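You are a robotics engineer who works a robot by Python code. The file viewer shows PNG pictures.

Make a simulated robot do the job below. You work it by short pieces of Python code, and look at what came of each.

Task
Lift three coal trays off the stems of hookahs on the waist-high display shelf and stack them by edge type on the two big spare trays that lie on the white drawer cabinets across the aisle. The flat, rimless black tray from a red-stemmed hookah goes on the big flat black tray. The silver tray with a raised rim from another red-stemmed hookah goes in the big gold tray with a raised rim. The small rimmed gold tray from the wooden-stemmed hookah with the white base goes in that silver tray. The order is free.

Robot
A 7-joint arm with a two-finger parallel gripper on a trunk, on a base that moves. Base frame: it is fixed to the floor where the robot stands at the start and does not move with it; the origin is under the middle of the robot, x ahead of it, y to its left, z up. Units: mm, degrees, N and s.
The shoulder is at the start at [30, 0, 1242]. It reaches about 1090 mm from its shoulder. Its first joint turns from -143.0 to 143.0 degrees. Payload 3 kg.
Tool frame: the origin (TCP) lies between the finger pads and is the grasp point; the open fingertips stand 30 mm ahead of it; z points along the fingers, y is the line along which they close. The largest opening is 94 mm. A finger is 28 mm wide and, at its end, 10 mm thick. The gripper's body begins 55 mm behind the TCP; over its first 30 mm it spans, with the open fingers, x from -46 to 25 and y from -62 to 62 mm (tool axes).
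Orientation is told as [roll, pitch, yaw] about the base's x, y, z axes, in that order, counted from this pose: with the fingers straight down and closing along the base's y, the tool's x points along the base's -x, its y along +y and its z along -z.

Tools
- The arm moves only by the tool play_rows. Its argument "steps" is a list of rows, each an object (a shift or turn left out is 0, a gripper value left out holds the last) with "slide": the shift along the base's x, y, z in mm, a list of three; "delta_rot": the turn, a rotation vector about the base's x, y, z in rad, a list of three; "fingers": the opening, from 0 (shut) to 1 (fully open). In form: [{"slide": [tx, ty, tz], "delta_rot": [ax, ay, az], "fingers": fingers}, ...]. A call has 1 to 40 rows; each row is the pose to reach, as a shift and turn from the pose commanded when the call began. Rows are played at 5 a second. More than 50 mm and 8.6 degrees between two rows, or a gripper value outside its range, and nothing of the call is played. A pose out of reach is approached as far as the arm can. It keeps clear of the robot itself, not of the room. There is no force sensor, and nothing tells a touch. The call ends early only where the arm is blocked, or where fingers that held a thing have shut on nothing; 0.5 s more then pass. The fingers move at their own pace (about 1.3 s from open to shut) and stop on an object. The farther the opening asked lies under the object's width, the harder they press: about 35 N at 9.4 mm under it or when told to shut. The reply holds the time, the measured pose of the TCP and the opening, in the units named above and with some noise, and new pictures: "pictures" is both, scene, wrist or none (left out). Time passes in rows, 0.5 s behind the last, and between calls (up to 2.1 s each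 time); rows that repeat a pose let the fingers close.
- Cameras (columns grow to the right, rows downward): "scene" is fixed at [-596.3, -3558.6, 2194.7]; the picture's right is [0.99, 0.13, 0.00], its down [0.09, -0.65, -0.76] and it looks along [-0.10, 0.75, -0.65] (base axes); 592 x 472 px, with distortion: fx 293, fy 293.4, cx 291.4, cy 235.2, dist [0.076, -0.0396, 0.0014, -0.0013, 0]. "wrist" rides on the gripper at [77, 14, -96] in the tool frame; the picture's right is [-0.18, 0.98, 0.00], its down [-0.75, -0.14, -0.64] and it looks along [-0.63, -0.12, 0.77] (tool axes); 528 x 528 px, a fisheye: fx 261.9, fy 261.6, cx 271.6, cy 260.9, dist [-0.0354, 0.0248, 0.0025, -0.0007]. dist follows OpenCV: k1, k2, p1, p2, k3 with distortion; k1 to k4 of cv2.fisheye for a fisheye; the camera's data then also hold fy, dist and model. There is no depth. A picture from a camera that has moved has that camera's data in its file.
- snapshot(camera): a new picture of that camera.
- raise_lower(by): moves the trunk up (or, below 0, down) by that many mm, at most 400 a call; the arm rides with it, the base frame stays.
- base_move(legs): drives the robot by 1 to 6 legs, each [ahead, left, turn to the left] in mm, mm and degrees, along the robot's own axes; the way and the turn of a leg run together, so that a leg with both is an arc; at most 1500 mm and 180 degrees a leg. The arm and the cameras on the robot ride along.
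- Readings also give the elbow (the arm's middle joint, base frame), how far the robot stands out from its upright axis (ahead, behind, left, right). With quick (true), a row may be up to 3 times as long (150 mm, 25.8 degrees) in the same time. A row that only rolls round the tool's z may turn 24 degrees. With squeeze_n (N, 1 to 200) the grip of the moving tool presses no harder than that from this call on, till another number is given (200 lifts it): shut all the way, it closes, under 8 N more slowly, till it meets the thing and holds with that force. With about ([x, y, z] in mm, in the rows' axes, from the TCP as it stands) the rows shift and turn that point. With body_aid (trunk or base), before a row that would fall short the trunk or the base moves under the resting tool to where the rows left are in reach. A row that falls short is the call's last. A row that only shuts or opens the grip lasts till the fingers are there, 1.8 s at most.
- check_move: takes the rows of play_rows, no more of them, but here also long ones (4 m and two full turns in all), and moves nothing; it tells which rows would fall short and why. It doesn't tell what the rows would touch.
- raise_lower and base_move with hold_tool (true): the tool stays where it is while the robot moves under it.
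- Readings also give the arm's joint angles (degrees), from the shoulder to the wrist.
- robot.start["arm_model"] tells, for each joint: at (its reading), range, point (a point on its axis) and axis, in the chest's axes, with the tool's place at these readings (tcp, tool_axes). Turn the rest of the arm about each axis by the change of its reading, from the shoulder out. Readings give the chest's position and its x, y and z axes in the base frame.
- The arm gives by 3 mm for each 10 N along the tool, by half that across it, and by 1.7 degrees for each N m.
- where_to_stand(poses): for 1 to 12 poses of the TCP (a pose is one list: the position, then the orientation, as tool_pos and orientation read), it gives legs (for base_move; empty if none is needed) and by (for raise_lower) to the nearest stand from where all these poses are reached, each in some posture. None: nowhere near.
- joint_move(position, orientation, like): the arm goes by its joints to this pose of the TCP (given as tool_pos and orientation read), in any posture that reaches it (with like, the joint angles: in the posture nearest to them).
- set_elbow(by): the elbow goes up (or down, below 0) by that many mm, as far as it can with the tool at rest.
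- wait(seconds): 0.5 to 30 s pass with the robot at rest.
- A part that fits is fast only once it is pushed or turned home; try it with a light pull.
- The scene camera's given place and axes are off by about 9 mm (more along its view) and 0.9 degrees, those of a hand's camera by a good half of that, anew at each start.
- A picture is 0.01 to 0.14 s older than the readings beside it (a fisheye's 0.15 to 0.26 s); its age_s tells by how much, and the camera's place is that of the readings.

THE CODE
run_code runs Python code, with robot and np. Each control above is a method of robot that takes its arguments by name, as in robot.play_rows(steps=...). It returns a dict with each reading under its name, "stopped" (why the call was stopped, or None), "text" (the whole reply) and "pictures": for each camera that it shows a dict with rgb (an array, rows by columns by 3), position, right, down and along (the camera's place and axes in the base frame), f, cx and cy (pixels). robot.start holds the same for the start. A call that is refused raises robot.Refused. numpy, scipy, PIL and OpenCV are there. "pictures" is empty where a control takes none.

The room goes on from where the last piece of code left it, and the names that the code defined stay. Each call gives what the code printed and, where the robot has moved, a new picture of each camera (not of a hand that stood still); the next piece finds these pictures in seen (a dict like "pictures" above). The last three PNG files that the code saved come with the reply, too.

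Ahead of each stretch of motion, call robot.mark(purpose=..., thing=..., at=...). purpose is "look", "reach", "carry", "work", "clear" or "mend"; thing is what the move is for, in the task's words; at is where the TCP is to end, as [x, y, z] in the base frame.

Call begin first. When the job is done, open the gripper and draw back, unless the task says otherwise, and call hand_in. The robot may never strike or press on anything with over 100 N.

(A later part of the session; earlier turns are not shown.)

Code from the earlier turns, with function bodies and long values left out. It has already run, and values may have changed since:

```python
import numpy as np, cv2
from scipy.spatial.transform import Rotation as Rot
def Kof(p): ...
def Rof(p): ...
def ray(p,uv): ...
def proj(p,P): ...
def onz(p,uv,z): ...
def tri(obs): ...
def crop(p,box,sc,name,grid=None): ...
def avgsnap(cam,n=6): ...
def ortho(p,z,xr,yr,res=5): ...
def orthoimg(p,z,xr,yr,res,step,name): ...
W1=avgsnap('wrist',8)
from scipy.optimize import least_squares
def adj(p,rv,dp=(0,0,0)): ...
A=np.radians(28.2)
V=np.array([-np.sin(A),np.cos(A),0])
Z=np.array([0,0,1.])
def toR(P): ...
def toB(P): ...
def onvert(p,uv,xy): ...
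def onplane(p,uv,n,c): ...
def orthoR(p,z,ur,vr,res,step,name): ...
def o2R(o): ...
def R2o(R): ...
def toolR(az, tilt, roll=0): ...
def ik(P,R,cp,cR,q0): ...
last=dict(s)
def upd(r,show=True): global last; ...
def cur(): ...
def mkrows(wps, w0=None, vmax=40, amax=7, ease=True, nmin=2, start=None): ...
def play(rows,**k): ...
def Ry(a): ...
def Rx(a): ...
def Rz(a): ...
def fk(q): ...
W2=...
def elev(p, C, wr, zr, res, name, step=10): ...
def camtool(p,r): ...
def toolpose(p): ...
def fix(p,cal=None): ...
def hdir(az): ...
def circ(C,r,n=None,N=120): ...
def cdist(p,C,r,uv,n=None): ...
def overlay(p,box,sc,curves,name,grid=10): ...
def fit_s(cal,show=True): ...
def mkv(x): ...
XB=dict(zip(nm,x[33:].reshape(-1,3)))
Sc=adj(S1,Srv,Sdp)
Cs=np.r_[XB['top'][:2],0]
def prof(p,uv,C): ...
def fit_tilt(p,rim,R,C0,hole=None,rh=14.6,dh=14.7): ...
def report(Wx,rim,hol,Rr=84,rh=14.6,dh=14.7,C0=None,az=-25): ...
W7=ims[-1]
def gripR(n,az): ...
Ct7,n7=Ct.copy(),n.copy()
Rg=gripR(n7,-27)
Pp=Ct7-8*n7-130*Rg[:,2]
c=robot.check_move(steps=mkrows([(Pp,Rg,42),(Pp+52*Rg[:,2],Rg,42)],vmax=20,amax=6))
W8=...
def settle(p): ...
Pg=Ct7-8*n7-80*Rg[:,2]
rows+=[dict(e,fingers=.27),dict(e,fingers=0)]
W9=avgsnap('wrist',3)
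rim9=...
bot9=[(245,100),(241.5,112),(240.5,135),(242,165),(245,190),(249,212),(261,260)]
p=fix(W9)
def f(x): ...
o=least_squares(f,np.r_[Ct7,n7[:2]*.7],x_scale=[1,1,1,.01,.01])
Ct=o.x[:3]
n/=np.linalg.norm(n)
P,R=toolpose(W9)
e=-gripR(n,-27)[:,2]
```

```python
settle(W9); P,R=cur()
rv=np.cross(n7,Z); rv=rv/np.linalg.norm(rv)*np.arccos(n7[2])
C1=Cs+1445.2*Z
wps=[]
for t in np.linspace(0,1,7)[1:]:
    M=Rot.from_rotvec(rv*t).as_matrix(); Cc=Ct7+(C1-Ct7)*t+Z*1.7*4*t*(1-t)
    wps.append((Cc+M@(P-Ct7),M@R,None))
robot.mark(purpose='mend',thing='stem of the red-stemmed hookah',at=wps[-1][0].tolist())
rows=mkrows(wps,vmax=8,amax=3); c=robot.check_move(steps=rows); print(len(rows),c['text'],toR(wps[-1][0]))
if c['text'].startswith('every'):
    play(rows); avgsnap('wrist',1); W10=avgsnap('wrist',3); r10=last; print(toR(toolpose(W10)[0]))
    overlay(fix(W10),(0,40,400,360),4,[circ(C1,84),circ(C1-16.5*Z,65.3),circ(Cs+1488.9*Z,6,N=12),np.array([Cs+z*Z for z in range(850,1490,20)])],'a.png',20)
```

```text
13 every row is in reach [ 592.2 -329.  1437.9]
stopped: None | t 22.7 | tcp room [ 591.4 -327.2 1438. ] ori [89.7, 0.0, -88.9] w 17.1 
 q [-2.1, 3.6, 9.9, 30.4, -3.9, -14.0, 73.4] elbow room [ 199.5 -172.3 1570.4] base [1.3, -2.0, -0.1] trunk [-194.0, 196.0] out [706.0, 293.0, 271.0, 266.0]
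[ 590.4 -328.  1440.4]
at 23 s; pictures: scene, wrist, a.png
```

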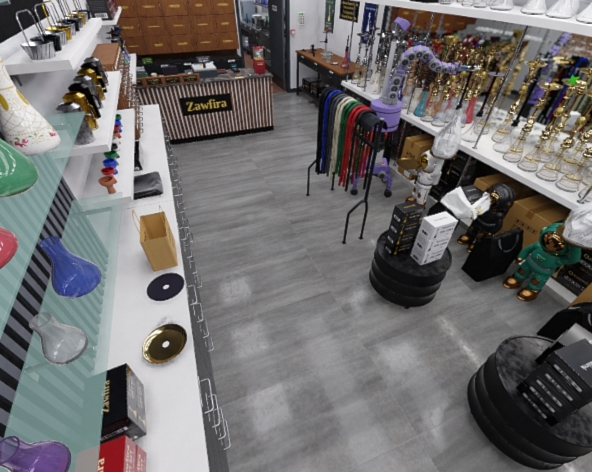

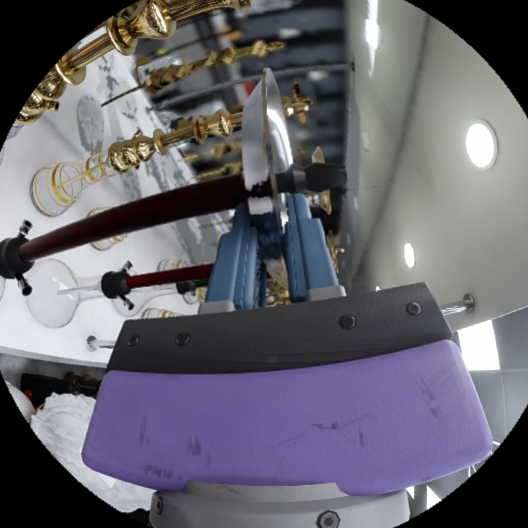

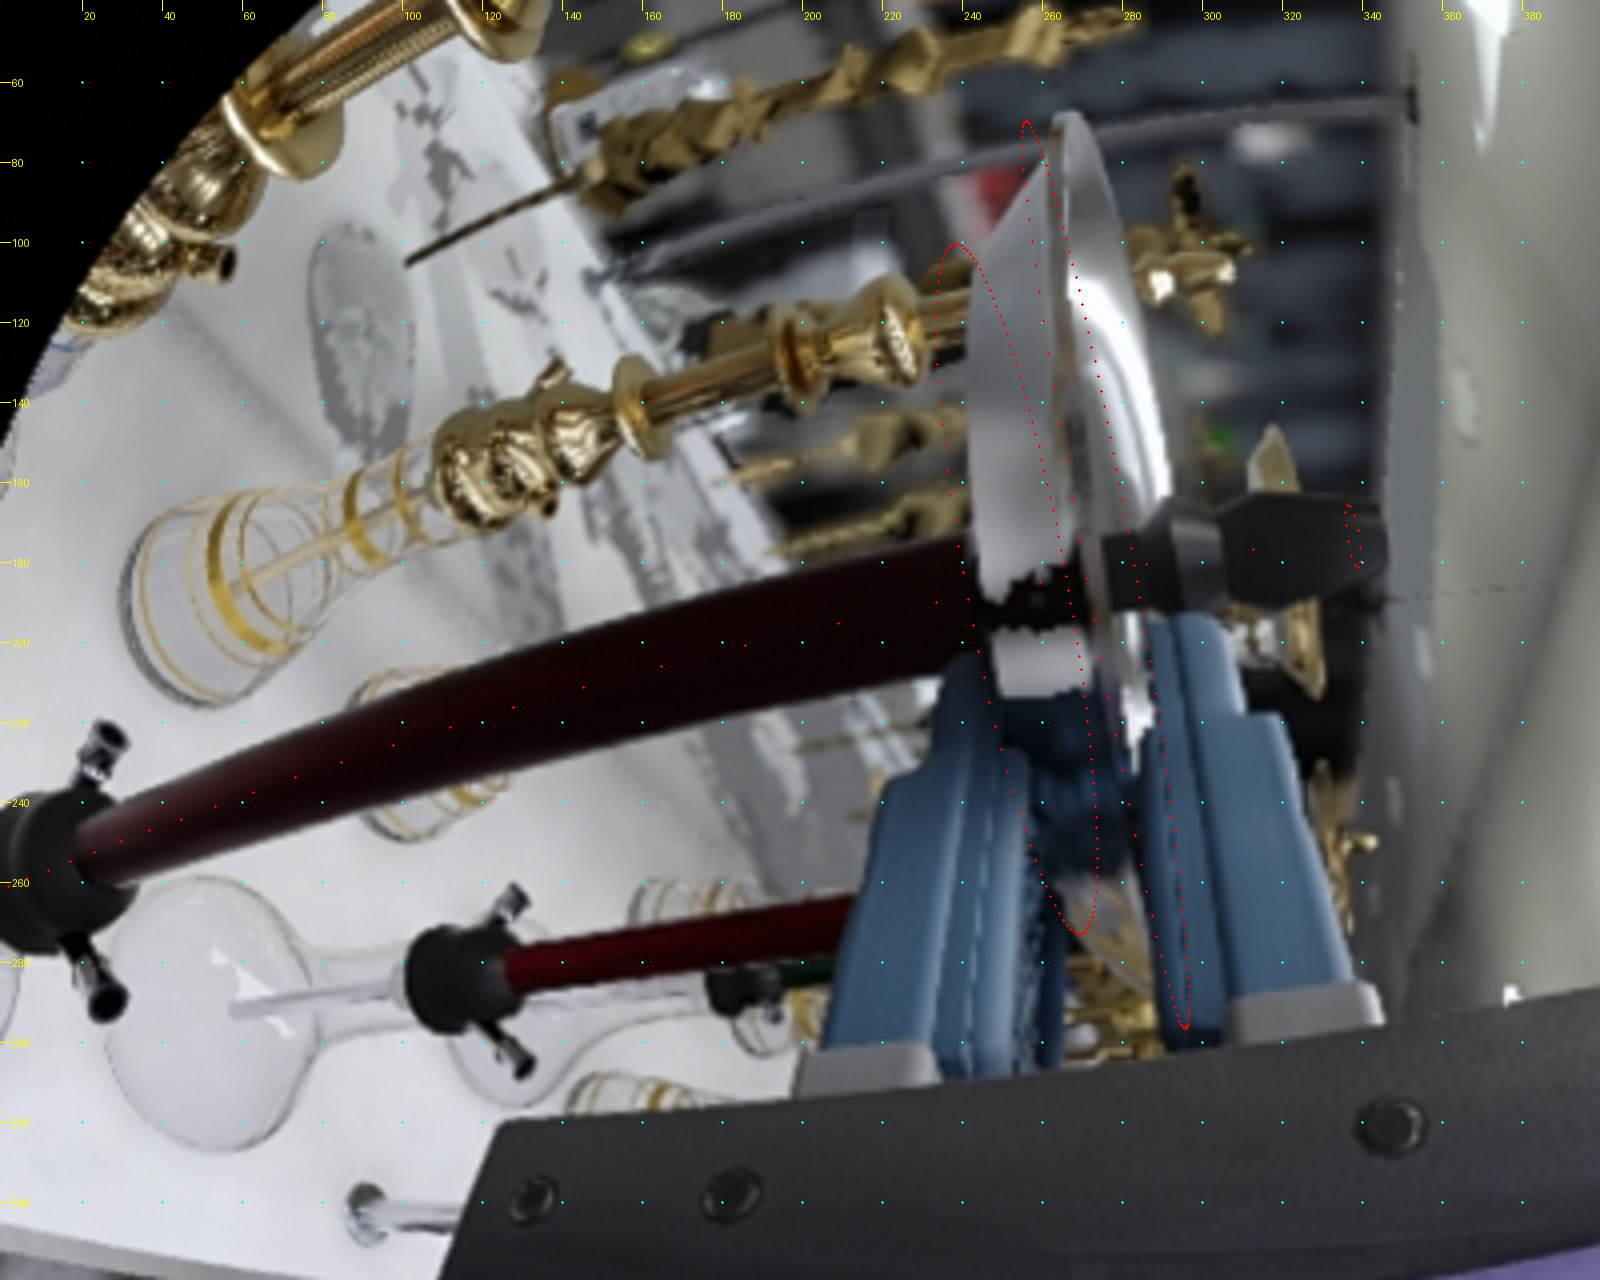

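```python
p=fix(W10)
print(proj(p,[XB[k] for k in ['top','bulge','hub','port','bds','pole2']]))
print('W8',proj(fix(W8),[Ct7+43.7*n7,Ct7+5.4*n7]),'W9',proj(fix(W9),[Ct7+43.7*n7,Ct7+5.4*n7]),'W7',proj(fix(W7),[Ct7+43.7*n7,Ct7+5.4*n7]))
print(onvert(p,(345,174),Cs[:2]),onvert(p,(294,178),Cs[:2]))
print(toR(tri([(fix(W7),(404.5,157)),(fix(W8),(331,154)),(fix(W9),(346.5,173))])[0]),toR(Ct7+43.7*n7))
print('hub',toR(tri([(fix(W7),(132.5,168)),(fix(W8),(22,240))])[0]))
W10b=avgsnap('wrist',3); print(toR(toolpose(W10b)[0]))
overlay(fix(W10b),(0,200,160,360),7,[np.array([XB[k] for k in ['hub','port','bds','pole2']]),circ(XB['hub'],26)],'a.png')
overlay(fix(W2),(70,140,170,240),7,[np.array([XB[k] for k in ['hub','port','bds','pole2']]),circ(XB['hub'],26)],'b.png')
overlay(fix(W10b),(220,140,380,240),7,[circ(Cs+1488.9*Z,6,N=12),circ(Cs+1450.6*Z,13,N=24)],'c.png')
```

```text
[[337.7 173.6]
 [286.9 180.6]
 [  8.1 258.5]
 [ 25.5 224.3]
 [ 56.6 292.1]
 [ 90.1 343.3]]
W8 [[328.6 154.8]
 [286.9 160.7]] W9 [[341.4 174.2]
 [290.2 181.1]] W7 [[404.3 159.6]
 [367.1 155.9]]
[ 757.    -8.9 1494.4] [ 757.7   -7.1 1456.1]
[ 734.2 -401.1 1484.9] [ 744.2 -413.2 1482.1]
hub [ 727.8 -441.9  807.3]
[ 590.4 -328.  1440.4]
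at 23 s; pictures: a.png, b.png, c.png
```

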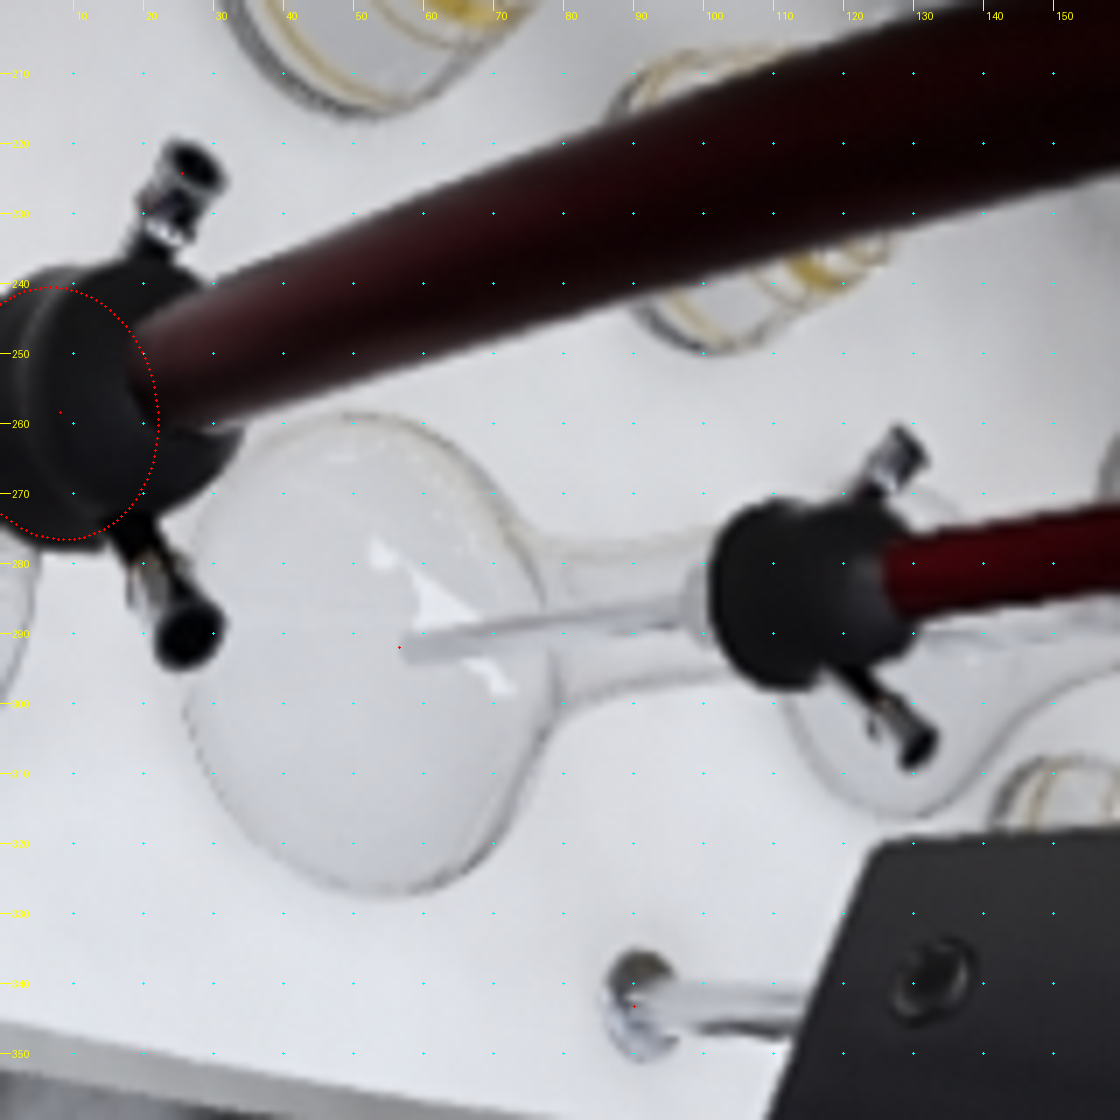

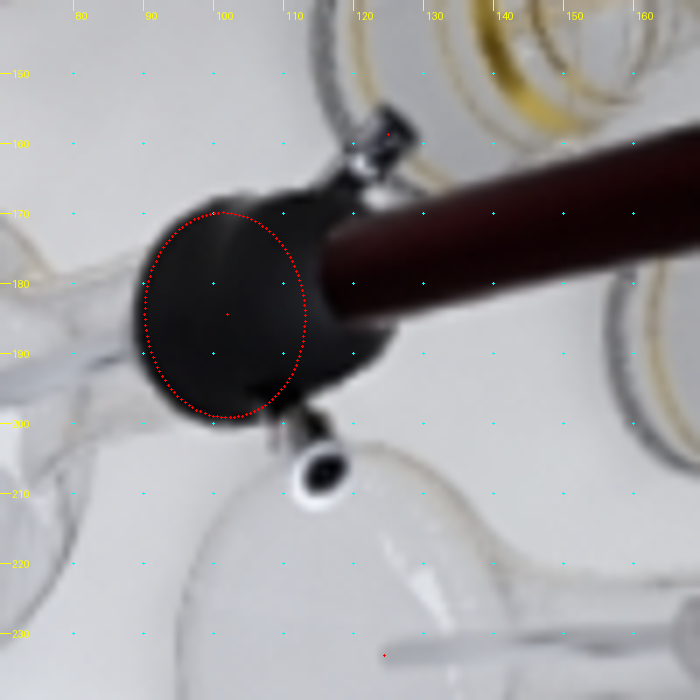

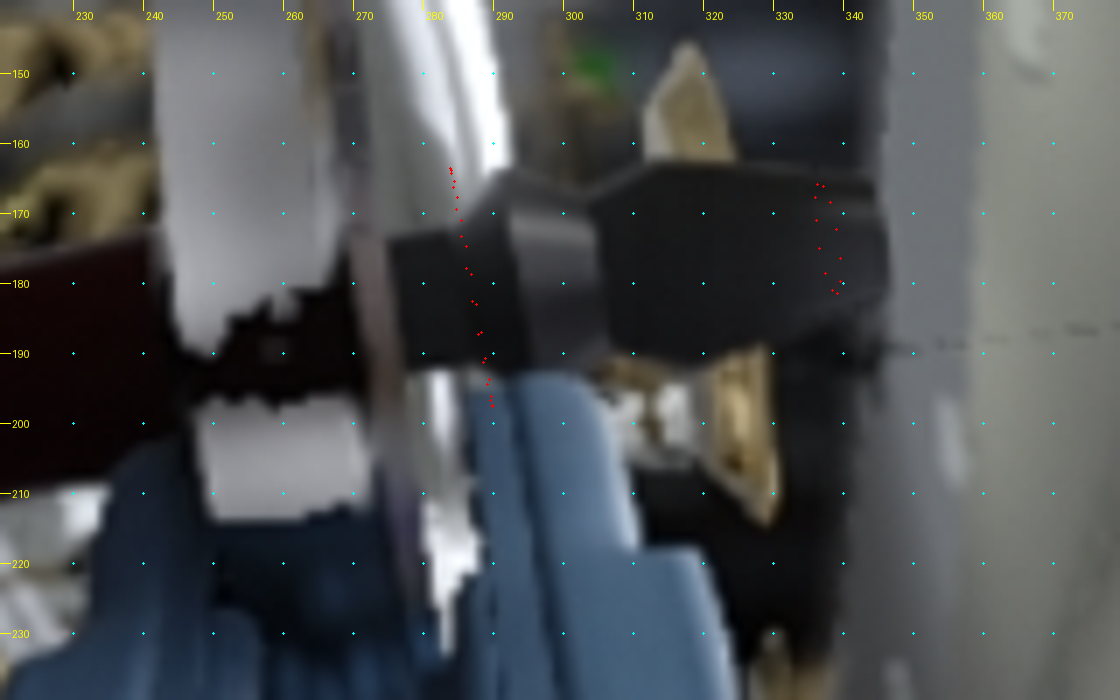

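```python
P,R=cur()
robot.mark(purpose='carry',thing='silver tray with a raised rim',at=(P+80*Z).tolist())
play([{'slide':[0,0,z]} for z in (2,5,9,13,15)])
avgsnap('wrist',1); W11=avgsnap('wrist',3); print(toR(toolpose(W11)[0]))
def stemview(Wx,name,C=None):
    C=Cs if C is None else C
    overlay(fix(Wx),(0,40,400,360),4,[circ(C+1488.9*Z,6,N=12),circ(C+1450.6*Z,13,N=24),np.array([C+z*Z for z in range(850,1490,20)])],name,20)
stemview(W11,'a.png')
```

```text
stopped: None | t 24.1 | tcp room [ 589.9 -329.8 1453.1] ori [89.7, 0.0, -88.9] w 17.1 
 q [-2.4, 3.2, 9.8, 29.9, -3.1, -13.0, 73.2] elbow room [ 193.2 -167.5 1577.6] base [1.3, -2.0, -0.1] trunk [-194.0, 196.0] out [707.0, 293.0, 271.0, 266.0]
[ 591.  -329.8 1453. ]
at 24 s; pictures: scene, wrist, a.png
```

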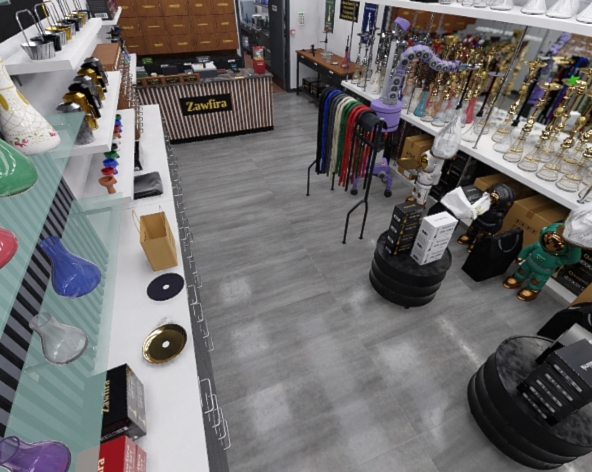

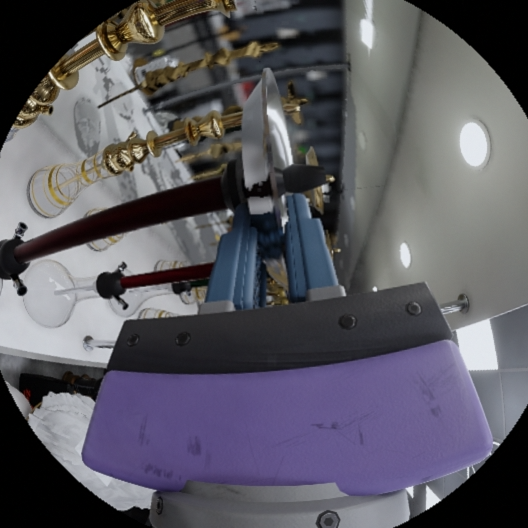

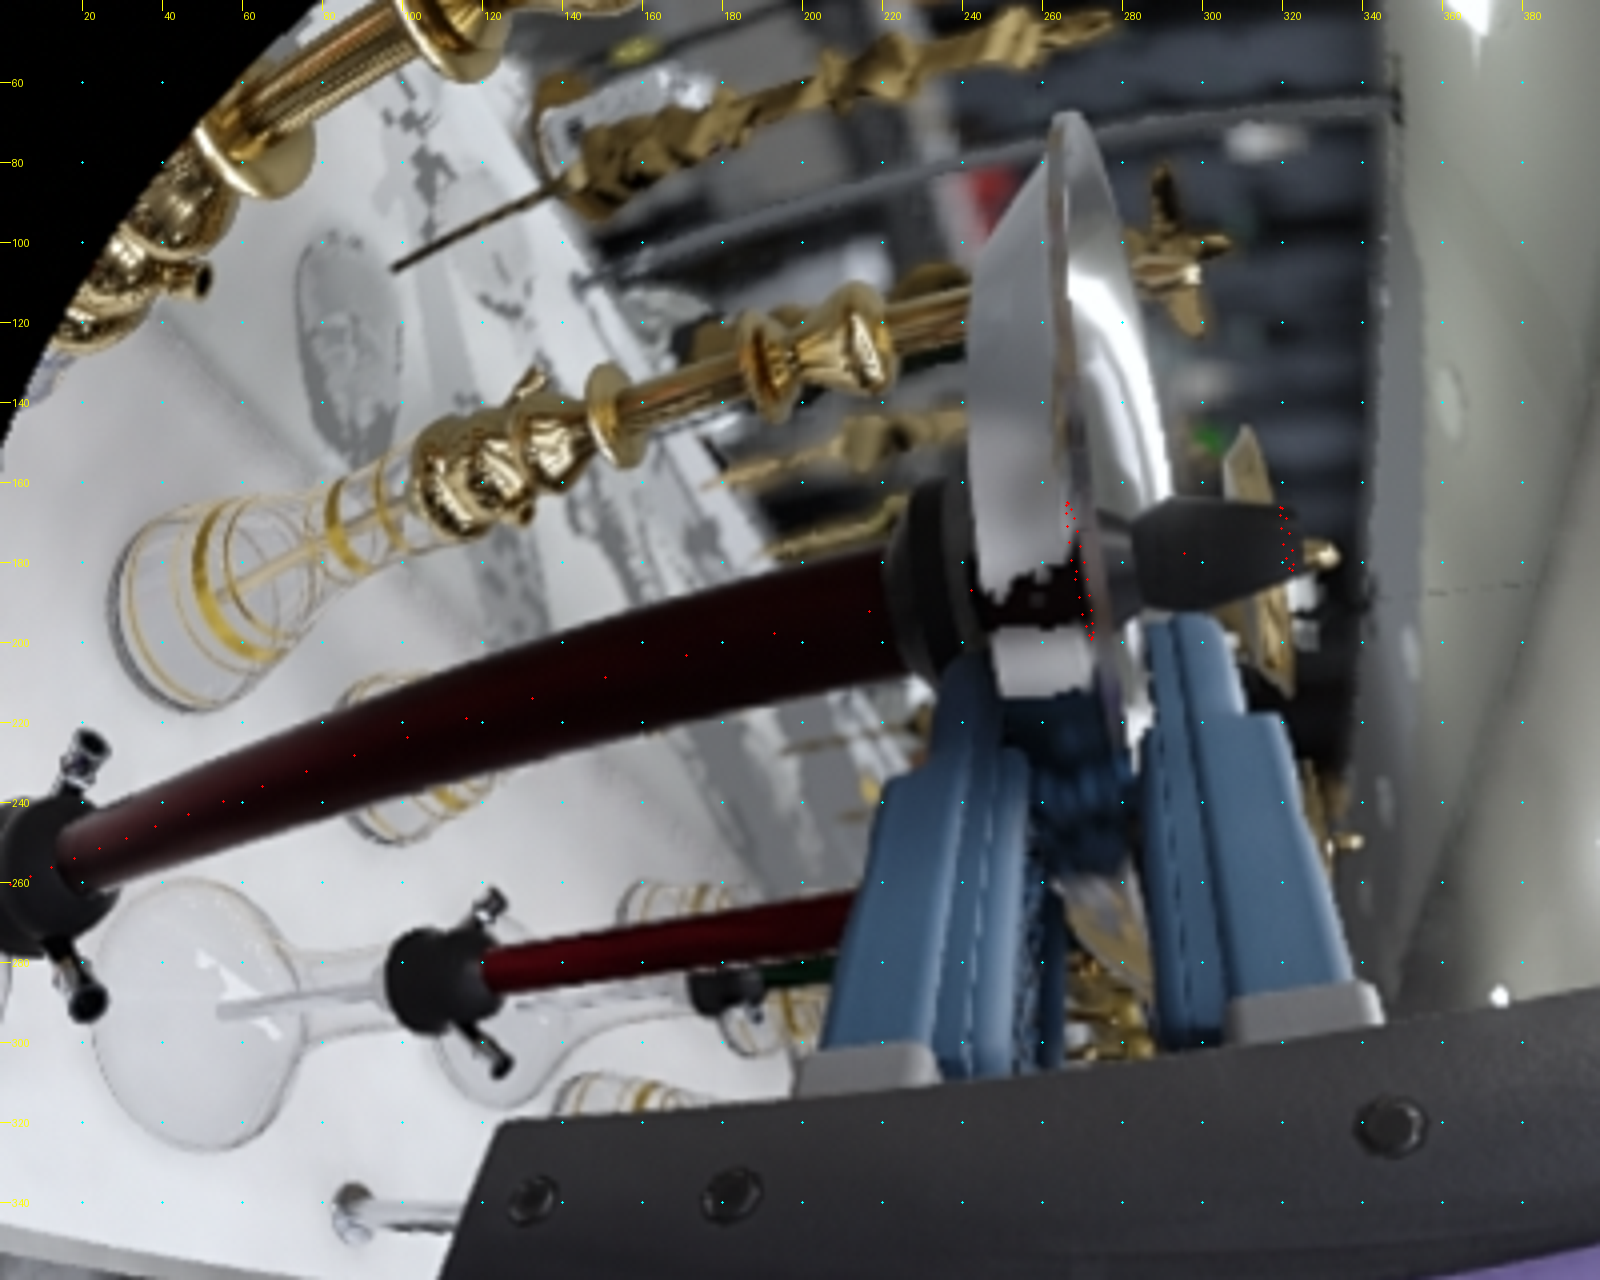

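```python
P,R=cur()
play(mkrows([(P+68*Z,R,None)],vmax=11))
avgsnap('wrist',1); W12=avgsnap('wrist',3); print(toR(toolpose(W12)[0]))
stemview(W12,'a.png')
rk=toR(onz(Sc,[(307.3,194.7),(331.8,189.3),(343.3,242.5),(360.3,237.5)],0)); print('rack feet',rk)
print('rack top',toR(onplane(Sc,[(381,118),(365,200),(368,111),(357,122),(378,122)],V,rk[2,1])),toR(onplane(Sc,[(331,86),(319,105),(316,170)],V,100)))
w1=fix(W1)
print('bag',toR(onz(w1,[(266,81),(272,66),(286,65)],0)),toR(onz(w1,[(305,97),(324,88),(300,70)],300)))
print('orange feet',toR(onz(w1,[(302,57),(310,48),(317,75)],30)),'tray',toR(onz(w1,[(324,3),(338,24),(380,12),(352,-2)],529)),toR(onz(w1,[(388,8),(418,42),(438,22)],529)))
print('white foot',toR(onz(w1,[(182,147),(190,140),(202,156)],30)))
print('robot',onz(w1,[(229,24),(239,35),(254,99),(247,101)],40),onz(w1,[(217,24),(236,101),(189,116),(182,101)],200))
print('barrel',toR(onz(Sc,[(371,275),(385,298),(407,306),(432,297)],30)))
```

```text
stopped: None | t 26.1 | tcp room [ 591.1 -328.8 1522.6] ori [89.9, 0.0, -88.8] w 17.1 
 q [-3.8, 2.3, 8.1, 27.3, 1.4, -8.8, 72.7] elbow room [ 182.2 -150.  1608. ] base [1.3, -2.0, -0.1] trunk [-194.0, 196.0] out [707.0, 293.0, 271.0, 266.0]
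[ 591.7 -329.8 1521.9]
rack feet [[-850.2  150.     0. ]
 [-488.1  147.1    0. ]
 [-852.7 -852.9    0. ]
 [-638.4 -849.     0. ]]
rack top [[-677.3 -852.9 1308.2]
 [-675.2 -852.9  514.7]
 [-811.5 -852.9 1380.5]
 [-896.4 -852.9 1309.5]
 [-698.7 -852.9 1279.8]] [[-647.5  100.  1307. ]
 [-772.7  100.  1138.5]
 [-765.8  100.   374.3]]
bag [[281.3 192.6   0. ]
 [226.4 284.3   0. ]
 [273.5 355.    0. ]] [[475.6 299.  300. ]
 [492.2 410.8 300. ]
 [341.5 369.8 300. ]]
orange feet [[289.1 461.9  30. ]
 [269.3 537.8  30. ]
 [435.6 463.7  30. ]] tray [[140.5 624.1 529. ]
 [251.7 612.7 529. ]
 [293.9 815.9 529. ]
 [181.2 743.6 529. ]] [[ 294.1  862.7  529. ]
 [ 494.3  905.3  529. ]
 [ 452.2 1067.2  529. ]]
white foot [[ 242.5 -506.7   30. ]
 [ 247.9 -430.4   30. ]
 [ 387.7 -452.2   30. ]]
robot [[-263.7  167.1   40. ]
 [-175.8  208.6   40. ]
 [ 257.8  209.    40. ]
 [ 261.2  164.5   40. ]] [[-242.1  121.1  200. ]
 [ 237.   120.8  200. ]
 [ 249.1 -164.9  200. ]
 [ 146.8 -179.7  200. ]]
barrel [[ -845.  -1379.7    30. ]
 [ -876.1 -1651.9    30. ]
 [ -749.2 -1788.3    30. ]
 [ -485.7 -1786.7    30. ]]
at 26 s; pictures: scene, wrist, a.png
```

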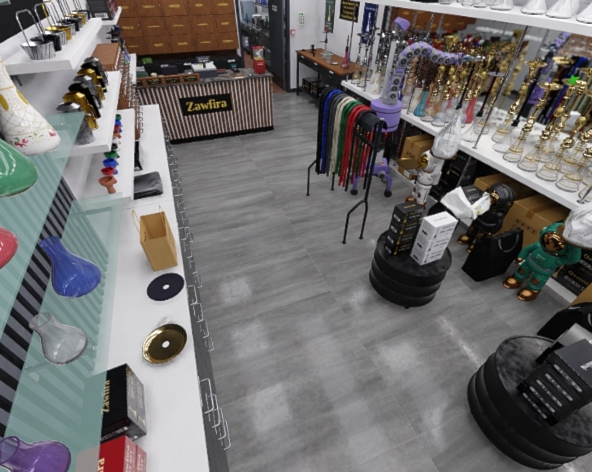

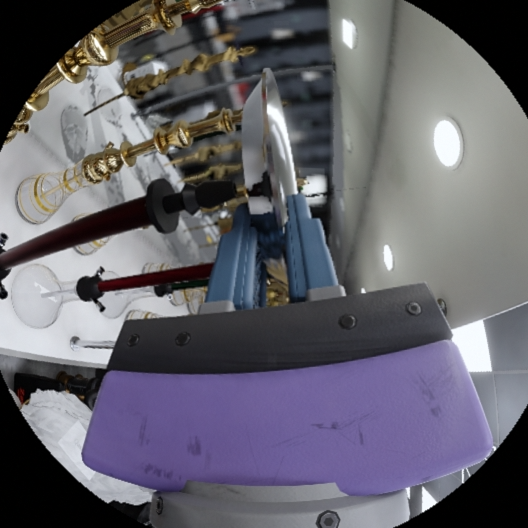

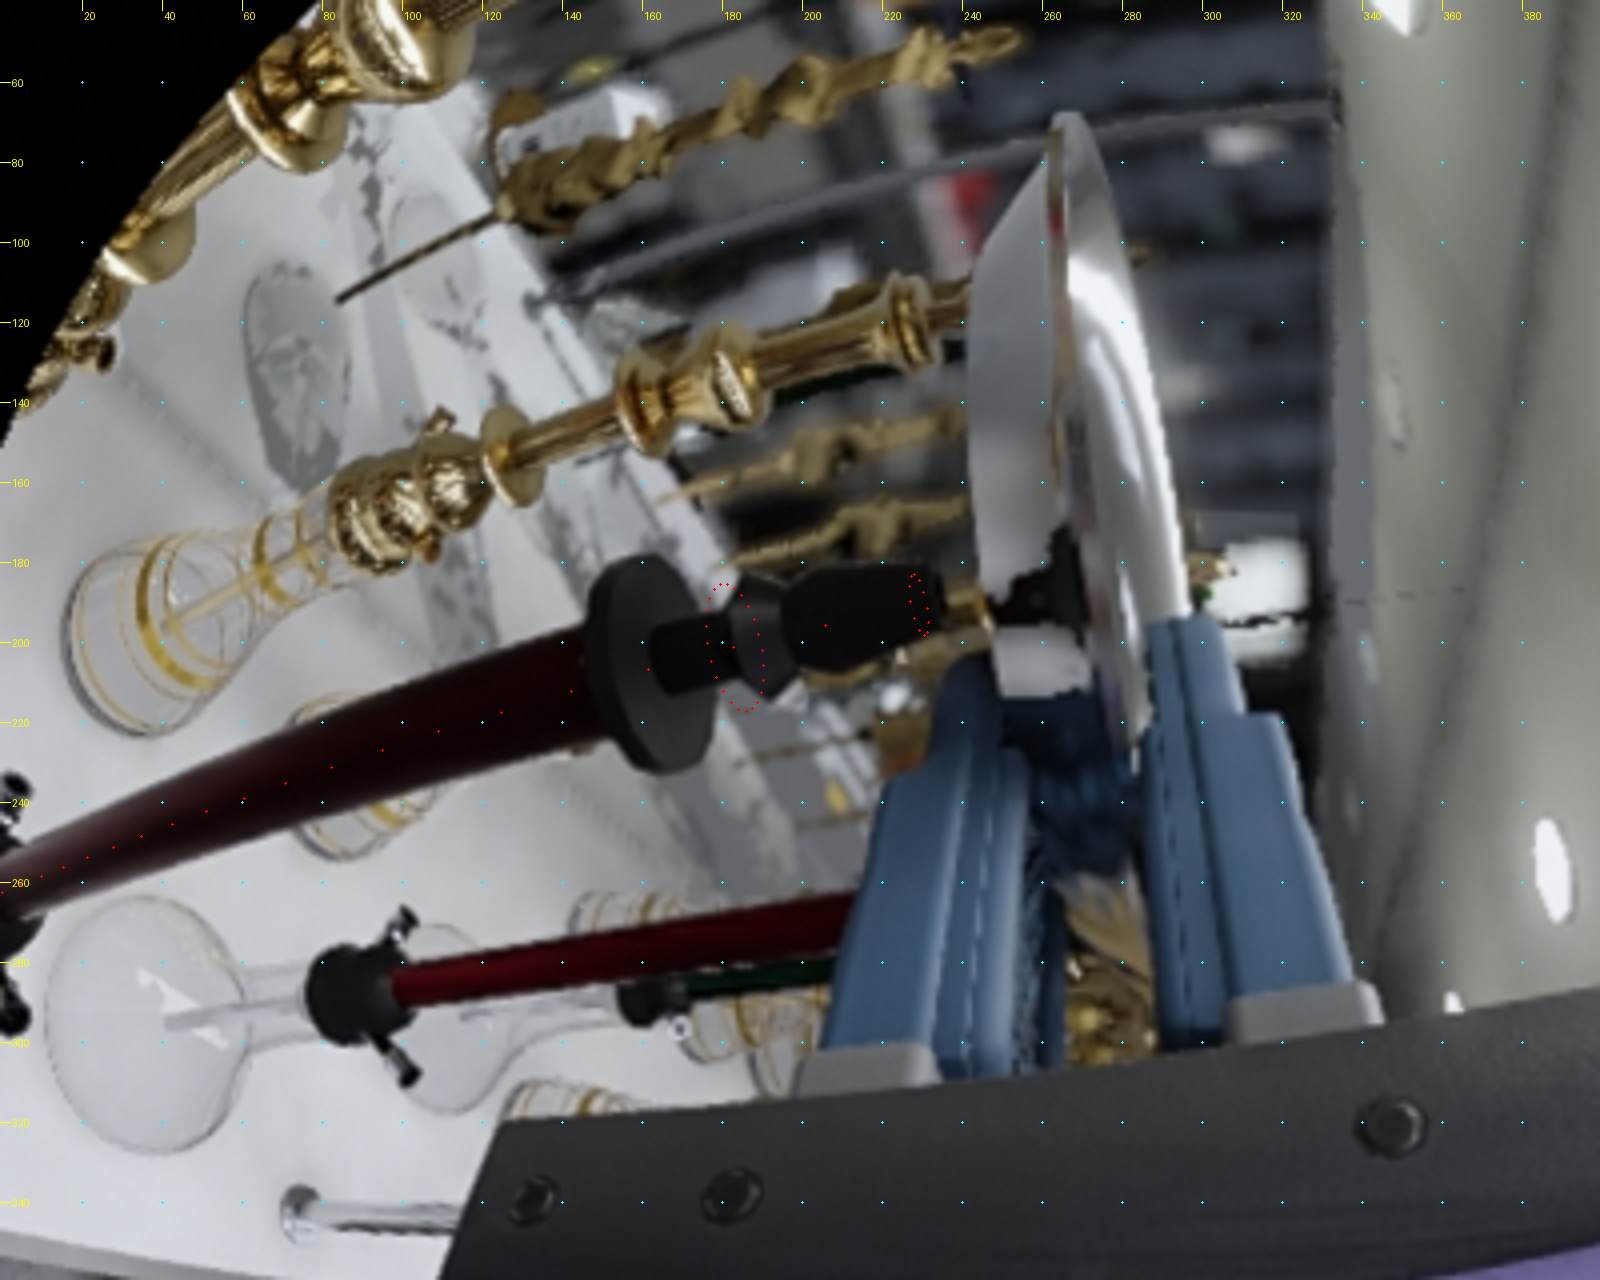

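```python
def Rloc(tilt): return toolR(-np.degrees(A),tilt)
for zt,dz,tilt in [(830,-334,15),(830,-334,0),(780,-334,5),(830,-334,40),(1000,-334,5),(1530,-140,4)]:
    for d in [450,520,600,680,760]:
        q,e,pts=ik(np.array([d,0,zt]),Rloc(tilt),np.array([0,0,1326.8+dz]),np.eye(3),np.array([0,20,0,20,0,-20,90.]))
        print(zt,tilt,d,q,round(e,1),pts[-2][[0,2]],pts[-3][[0,2]])
# 2D clearance model (room axes)
def seg(a,b,n=12): return list(np.linspace(a,b,n))
LOW=np.array(seg([-488,147],[-850,150])+seg([-850,150],[-852,-853],25)+seg([-852,-853],[-638,-849])+seg([-560,130],[-560,-850],25)+seg([281,192],[226,284],5)+seg([226,284],[273,355],4)+seg([281,192],[480,290],6)+seg([289,462],[269,538],3)+seg([243,-507],[248,-430],4)+seg([248,-430],[390,-450],5)+seg([545,-900],[545,1500],50)
  +[[-600+300*np.cos(t),-1530+300*np.sin(t)] for t in np.linspace(0,6.28,30)]+[[255+130*np.cos(t),720+130*np.sin(t)] for t in np.linspace(0,6.28,20)]+seg([-2370,-3000],[-2370,2300],110)+seg([-2400,2380],[-570,2380],40))
def clear(p):
    c,s_=np.cos(np.radians(p[2])),np.sin(np.radians(p[2])); d=LOW-p[:2]; x=d[:,0]*c+d[:,1]*s_; y=-d[:,0]*s_+d[:,1]*c
    dx=np.abs(x)-294; dy=np.abs(y+25)-241
    return (np.hypot(np.maximum(dx,0),np.maximum(dy,0))+np.minimum(np.maximum(dx,dy),0)).min()
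def leg(a,b):
    th=np.radians(b[2]-a[2]); h=np.radians(a[2]); d=Rz(-h)[:2,:2]@(np.array(b[:2],float)-a[:2])
    if abs(th)>1e-6: d=Rz(-th/2)[:2,:2]@d*(th/2)/np.sin(th/2)
    return [round(float(d[0]),1),round(float(d[1]),1),round(float(np.degrees(th)),2)]
def along(a,l,t):
    th=np.radians(l[2])*t; d=np.array(l[:2])*t
    if abs(th)>1e-6: d=Rz(th/2)[:2,:2]@d*np.sin(th/2)/(th/2)
    return np.r_[a[:2]+Rz(np.radians(a[2]))[:2,:2]@d,a[2]+l[2]*t]
def basepose(href=-90):
    b=last['robot x, y, heading']; h=b[2]-np.degrees(A); h=(h-href+180)%360-180+href
    return np.r_[toR([b[0],b[1],0])[:2],h]
def route(wp,start=None):
    a=basepose() if start is None else np.array(start,float); legs=[]
    for b in wp:
        l=leg(a,b); legs.append(l); print(l,[int(clear(along(a,l,t))) for t in np.linspace(0,1,11)]); a=np.array(b,float)
    return legs
route([(-90,110,-60),(-400,650,-70),(-1350,620,-100),(-1650,-750,-115)])
```

```text
830 15 450 [-25.6  31.1 -28.2  37.   87.  -30.5 148.7] 93.6 [231.  805.1] [205.3 837.9]
830 15 520 [-11.1  24.7 -36.   37.   65.7 -26.  145. ] 57.1 [313.8 866.4] [281.2 904.5]
830 15 600 [ -0.5  18.5  -0.   36.5   0.5 -32.1  90.2] 0.0 [365.3 930.5] [352.5 997.5]
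830 15 680 [ -0.4  19.7  -0.   31.5   0.4 -26.7  90.1] 0.0 [440.7 925.8] [415.6 989.2]
830 15 760 [ -0.3  21.7  -0.   26.    0.4 -21.4  89.9] 0.0 [516.8 921. ] [480.4 978.7]
830 0 450 [-26.6  33.3 -21.3  37.   93.  -37.6 155.8] 42.8 [207.5 793.8] [189.2 819.1]
830 0 520 [-11.2  28.9 -36.   37.   86.  -31.5 147.1] 20.6 [276.6 826.8] [245.2 858.6]
830 0 600 [ -3.9  22.7 -10.1  35.8  25.6 -39.  110.3] 0.0 [352.  870.3] [337.8 932.8]
830 0 680 [ -0.4  22.8  -0.   31.2   0.5 -34.5  90.1] 0.0 [428.8 868.6] [404.2 932.2]
830 0 760 [ -0.3  24.5  -0.   25.8   0.4 -28.9  90. ] 0.0 [505.3 862.9] [468.8 920.6]
780 5 450 [-23.3  33.8 -25.6  37.   90.1 -35.6 153.8] 26.6 [205.1 786.4] [185.  815.4]
780 5 520 [ -9.6  29.5 -36.   37.   80.4 -31.2 147. ] 3.3 [270.7 817.7] [242.  853.1]
780 5 600 [ -0.6  24.1  -0.   34.7   0.7 -38.7  90.4] 0.0 [356.4 844.1] [347.4 911.7]
780 5 680 [ -0.4  24.6  -0.   30.    0.5 -32.9  90.1] 0.0 [431.9 838.9] [409.5 903.3]
780 5 760 [ -0.3  26.1  -0.   24.6   0.4 -27.2  90. ] 0.0 [508.  833.3] [473.3 892.1]
830 40 450 [ -0.9  11.9  -0.2  37.    1.  -15.   90.4] 84.1 [ 361.6 1032.7] [ 348.4 1099.6]
830 40 520 [ -0.6  12.9  -0.1  37.    0.5 -18.1  90.4] 24.8 [ 363.6 1018.2] [ 350. 1085.]
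830 40 600 [ -0.4  14.3  -0.   33.8   0.4 -16.1  90. ] 0.0 [ 412.6 1011.9] [ 391.6 1076.8]
830 40 680 [ -0.3  16.6  -0.   28.6   0.5 -11.4  89.9] 0.0 [ 488.1 1008.6] [ 456.9 1069.3]
830 40 760 [-0.3 19.5 -0.  22.8  0.6 -6.5 89.6] 0.0 [ 563.7 1004.8] [ 522.7 1059.3]
1000 5 450 [-33.3  16.7 -20.8  37.   74.3 -23.5 119.1] 163.5 [314.4 978.8] [ 277.  1021.4]
1000 5 520 [ -2.8   8.7  -2.3  37.    5.4 -24.   93.5] 104.4 [ 371. 1091.] [ 336.8 1149.9]
1000 5 600 [ -0.8  10.6  -0.9  37.    1.6 -27.9  91.4] 28.0 [ 376.9 1060.1] [ 344.9 1120.3]
1000 5 680 [ -0.4  12.5  -0.   33.7   0.4 -25.8  90. ] 0.0 [ 427.2 1051.9] [ 389.7 1108.9]
1000 5 760 [ -0.3  15.4  -0.   28.3   0.4 -21.4  89.9] 0.0 [ 504.7 1047.3] [ 458.9 1097.9]
1530 4 450 [ -1.  -10.3  -0.1  36.2   2.4  -6.5  88.1] 0.0 [ 188.4 1556.1] [ 123.2 1576.1]
1530 4 520 [-0.6 -6.2 -0.1 33.7  1.5 -7.4 88.9] 0.0 [ 258.6 1557.1] [ 194. 1579.]
1530 4 600 [-0.4 -1.7 -0.1 30.2  1.1 -7.2 89.1] 0.0 [ 338.6 1556.8] [ 273.8 1578.3]
1530 4 680 [-0.3  2.7 -0.1 25.9  1.1 -5.9 89.2] 0.0 [ 418.3 1555.4] [ 352.7 1574. ]
1530 4 760 [-0.2  7.3 -0.1 20.7  1.4 -3.6 88.8] 0.0 [ 497.9 1552.6] [ 431.  1565.9]
[-144.8, 18.0, -31.7] [88, 94, 101, 107, 114, 87, 59, 31, 27, 44, 60]
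[-621.2, -52.8, -10.0] [60, 58, 55, 51, 45, 39, 31, 22, 19, 76, 135]
[-53.5, -959.9, -30.0] [135, 117, 105, 104, 119, 128, 131, 128, 172, 263, 367]
[1400.8, 126.2, -15.0] [367, 353, 344, 331, 314, 310, 336, 366, 400, 405, 354]
at 26 s; pictures: none, as the robot has not moved
```

```python
from scipy.optimize import minimize
def pathclear(a,wp):
    out=[]
    for b in wp:
        l=leg(a,b); out+=[clear(along(a,l,t)) for t in np.linspace(0,1,21)[1:]]; a=np.array(b,float)
    return np.array(out)
a0=basepose()
def cost(x):
    c=pathclear(a0,[x[:3],x[3:6],(-1450,450,-110)]); return (np.maximum(0,150-c)**2).sum()+0.02*((x[3]+600)**2+(x[4]-720)**2)+20*(x[5]+60)**2
best=None
for x0 in [[-70,90,-65,-600,720,-50],[-150,300,-70,-600,720,-55]]:
    o=minimize(cost,x0,method='Nelder-Mead',options=dict(maxiter=900,initial_simplex=np.vstack([x0,x0+np.diag([40,40,8,60,60,8])])))
    print(o.x,o.fun); route([o.x[:3],o.x[3:],(-1450,450,-110)])
```

```text
[ -13.6  -80.1  -73.6 -510.7 1161.2  -61.9] 25984.770645749657
[53.0, -61.2, -45.29] [88, 105, 120, 132, 142, 149, 146, 136, 130, 131, 115]
[-1339.4, 10.0, 11.7] [115, 119, 117, 117, 112, 126, 163, 160, 195, 281, 391]
[662.3, -1016.8, -48.11] [391, 407, 446, 374, 325, 264, 190, 134, 214, 337, 450]
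[ -12.2  -79.8  -73.1 -483.7 1171.9  -64.9] 26131.752882882578
[53.4, -60.1, -44.76] [88, 105, 119, 131, 141, 148, 148, 137, 132, 132, 116]
[-1338.6, 8.9, 8.18] [116, 119, 118, 118, 114, 125, 160, 157, 186, 266, 372]
[695.8, -1023.8, -45.12] [372, 393, 464, 391, 337, 272, 193, 136, 215, 337, 450]
at 26 s; pictures: none, as the robot has not moved
```

```python
legs=route([(-15,-55,-70),(-345,780,-67),(-1400,640,-105)])
Pc=np.array([520,0,1530.]); Rc=Rloc(3.5)
robot.mark(purpose='carry',thing='silver tray with a raised rim',at=toB([-2455,-1915,840]).tolist())
rows=mkrows([(Pc,Rc,None)],vmax=32); c=robot.check_move(steps=rows); print(c['text'])
if c['text'].startswith('every') and pathclear(basepose(),[(-15,-55,-70),(-345,780,-67),(-1400,640,-105)]).min()>85:
    play(rows)
    if last['width']>15:
        upd(robot.base_move(legs=legs)); print(basepose(), last['text'])
```

```text
[30.5, -46.9, -41.7] [88, 103, 116, 127, 136, 143, 141, 129, 121, 119, 123]
[-897.9, -1.0, 3.0] [123, 107, 106, 105, 105, 105, 106, 107, 122, 182, 183]
[67.3, -1081.9, -38.0] [183, 222, 193, 172, 177, 177, 167, 153, 213, 321, 443]
every row is in reach
stopped: None | t 27.9 | tcp room [ 457.8 -245.1 1529.6] ori [86.5, -0.2, -89.8] w 17.1 
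 q [-0.7, -6.4, 3.7, 33.9, 8.3, -7.9, 75.4] elbow room [  56.7  -56.3 1633.5] base [1.2, -2.0, -0.1] trunk [-194.0, 196.0] out [550.0, 293.0, 271.0, 266.0]
stopped: None | t 39.9 | tcp room [-1539.    156.7  1528.7] ori [86.7, 0.0, -167.5] w 17.1 
 q [-1.1, -6.4, 3.2, 34.0, 9.2, -8.0, 75.8] elbow room [-1440.1   587.5  1634.1] base [-1546.9, -82.5, -77.3] trunk [-194.0, 196.0] out [551.0, 285.0, 262.0, 258.0]
[-1402.3   658.3  -105.5] time_s: 39.9
tool_pos: [-1430.4, -589.2, 1528.7]
orientation: [86.7, 0.0, -167.5]
width: 17.1
joint angles: [-1.1, -6.4, 3.2, 34.0, 9.2, -8.0, 75.8]
elbow: [-1546.8, -162.8, 1634.1]
trunk travel left (down, up): [-194.0, 196.0]
robot x, y, heading: [-1546.9, -82.5, -77.3]
stands out: [551.0, 285.0, 262.0, 258.0]
chest position: [-1545.7, -83.9, 1185.9]
chest axes: [[0.2198, -0.9755, -0.001], [0.9755, 0.2198, -0.0002], [0.0005, -0.0009, 1.0]]
at 40 s; pictures: scene, wrist
```

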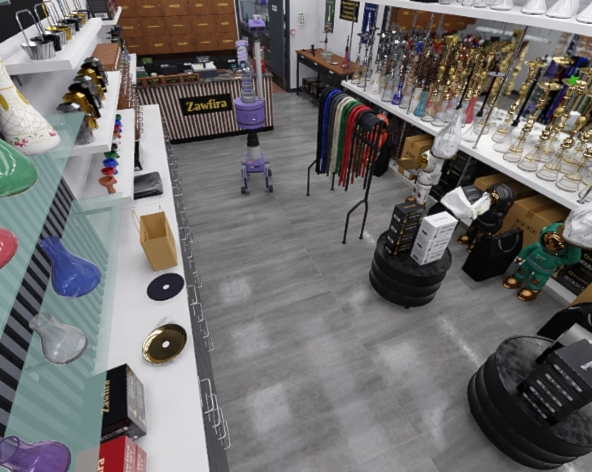

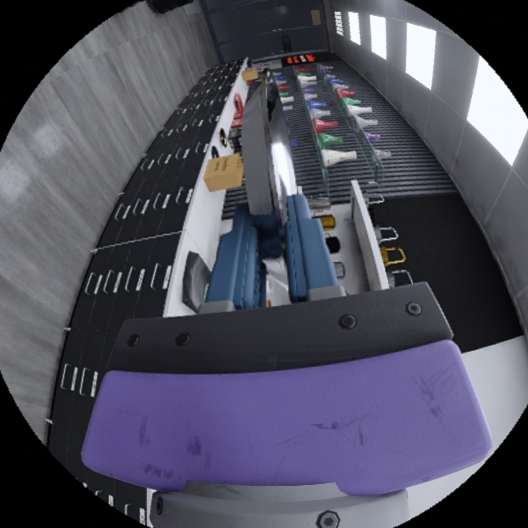

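```python
avgsnap('wrist',1); W13=avgsnap('wrist',3); S3=avgsnap('scene',6)
crop(W13,(160,110,400,250),6,'a.png',10)
crop(S3,(370,10,530,160),9,'b.png',10)
print(proj(Sc,[np.array(last['chest position'])+[0,0,-84],np.r_[last['robot x, y, heading'][:2],0]]))
crop(S3,(220,10,300,210),6,'c.png',10)
```

```text
[[248.2 100. ]
 [256.9 183.9]]
at 40 s; pictures: a.png, b.png, c.png
```

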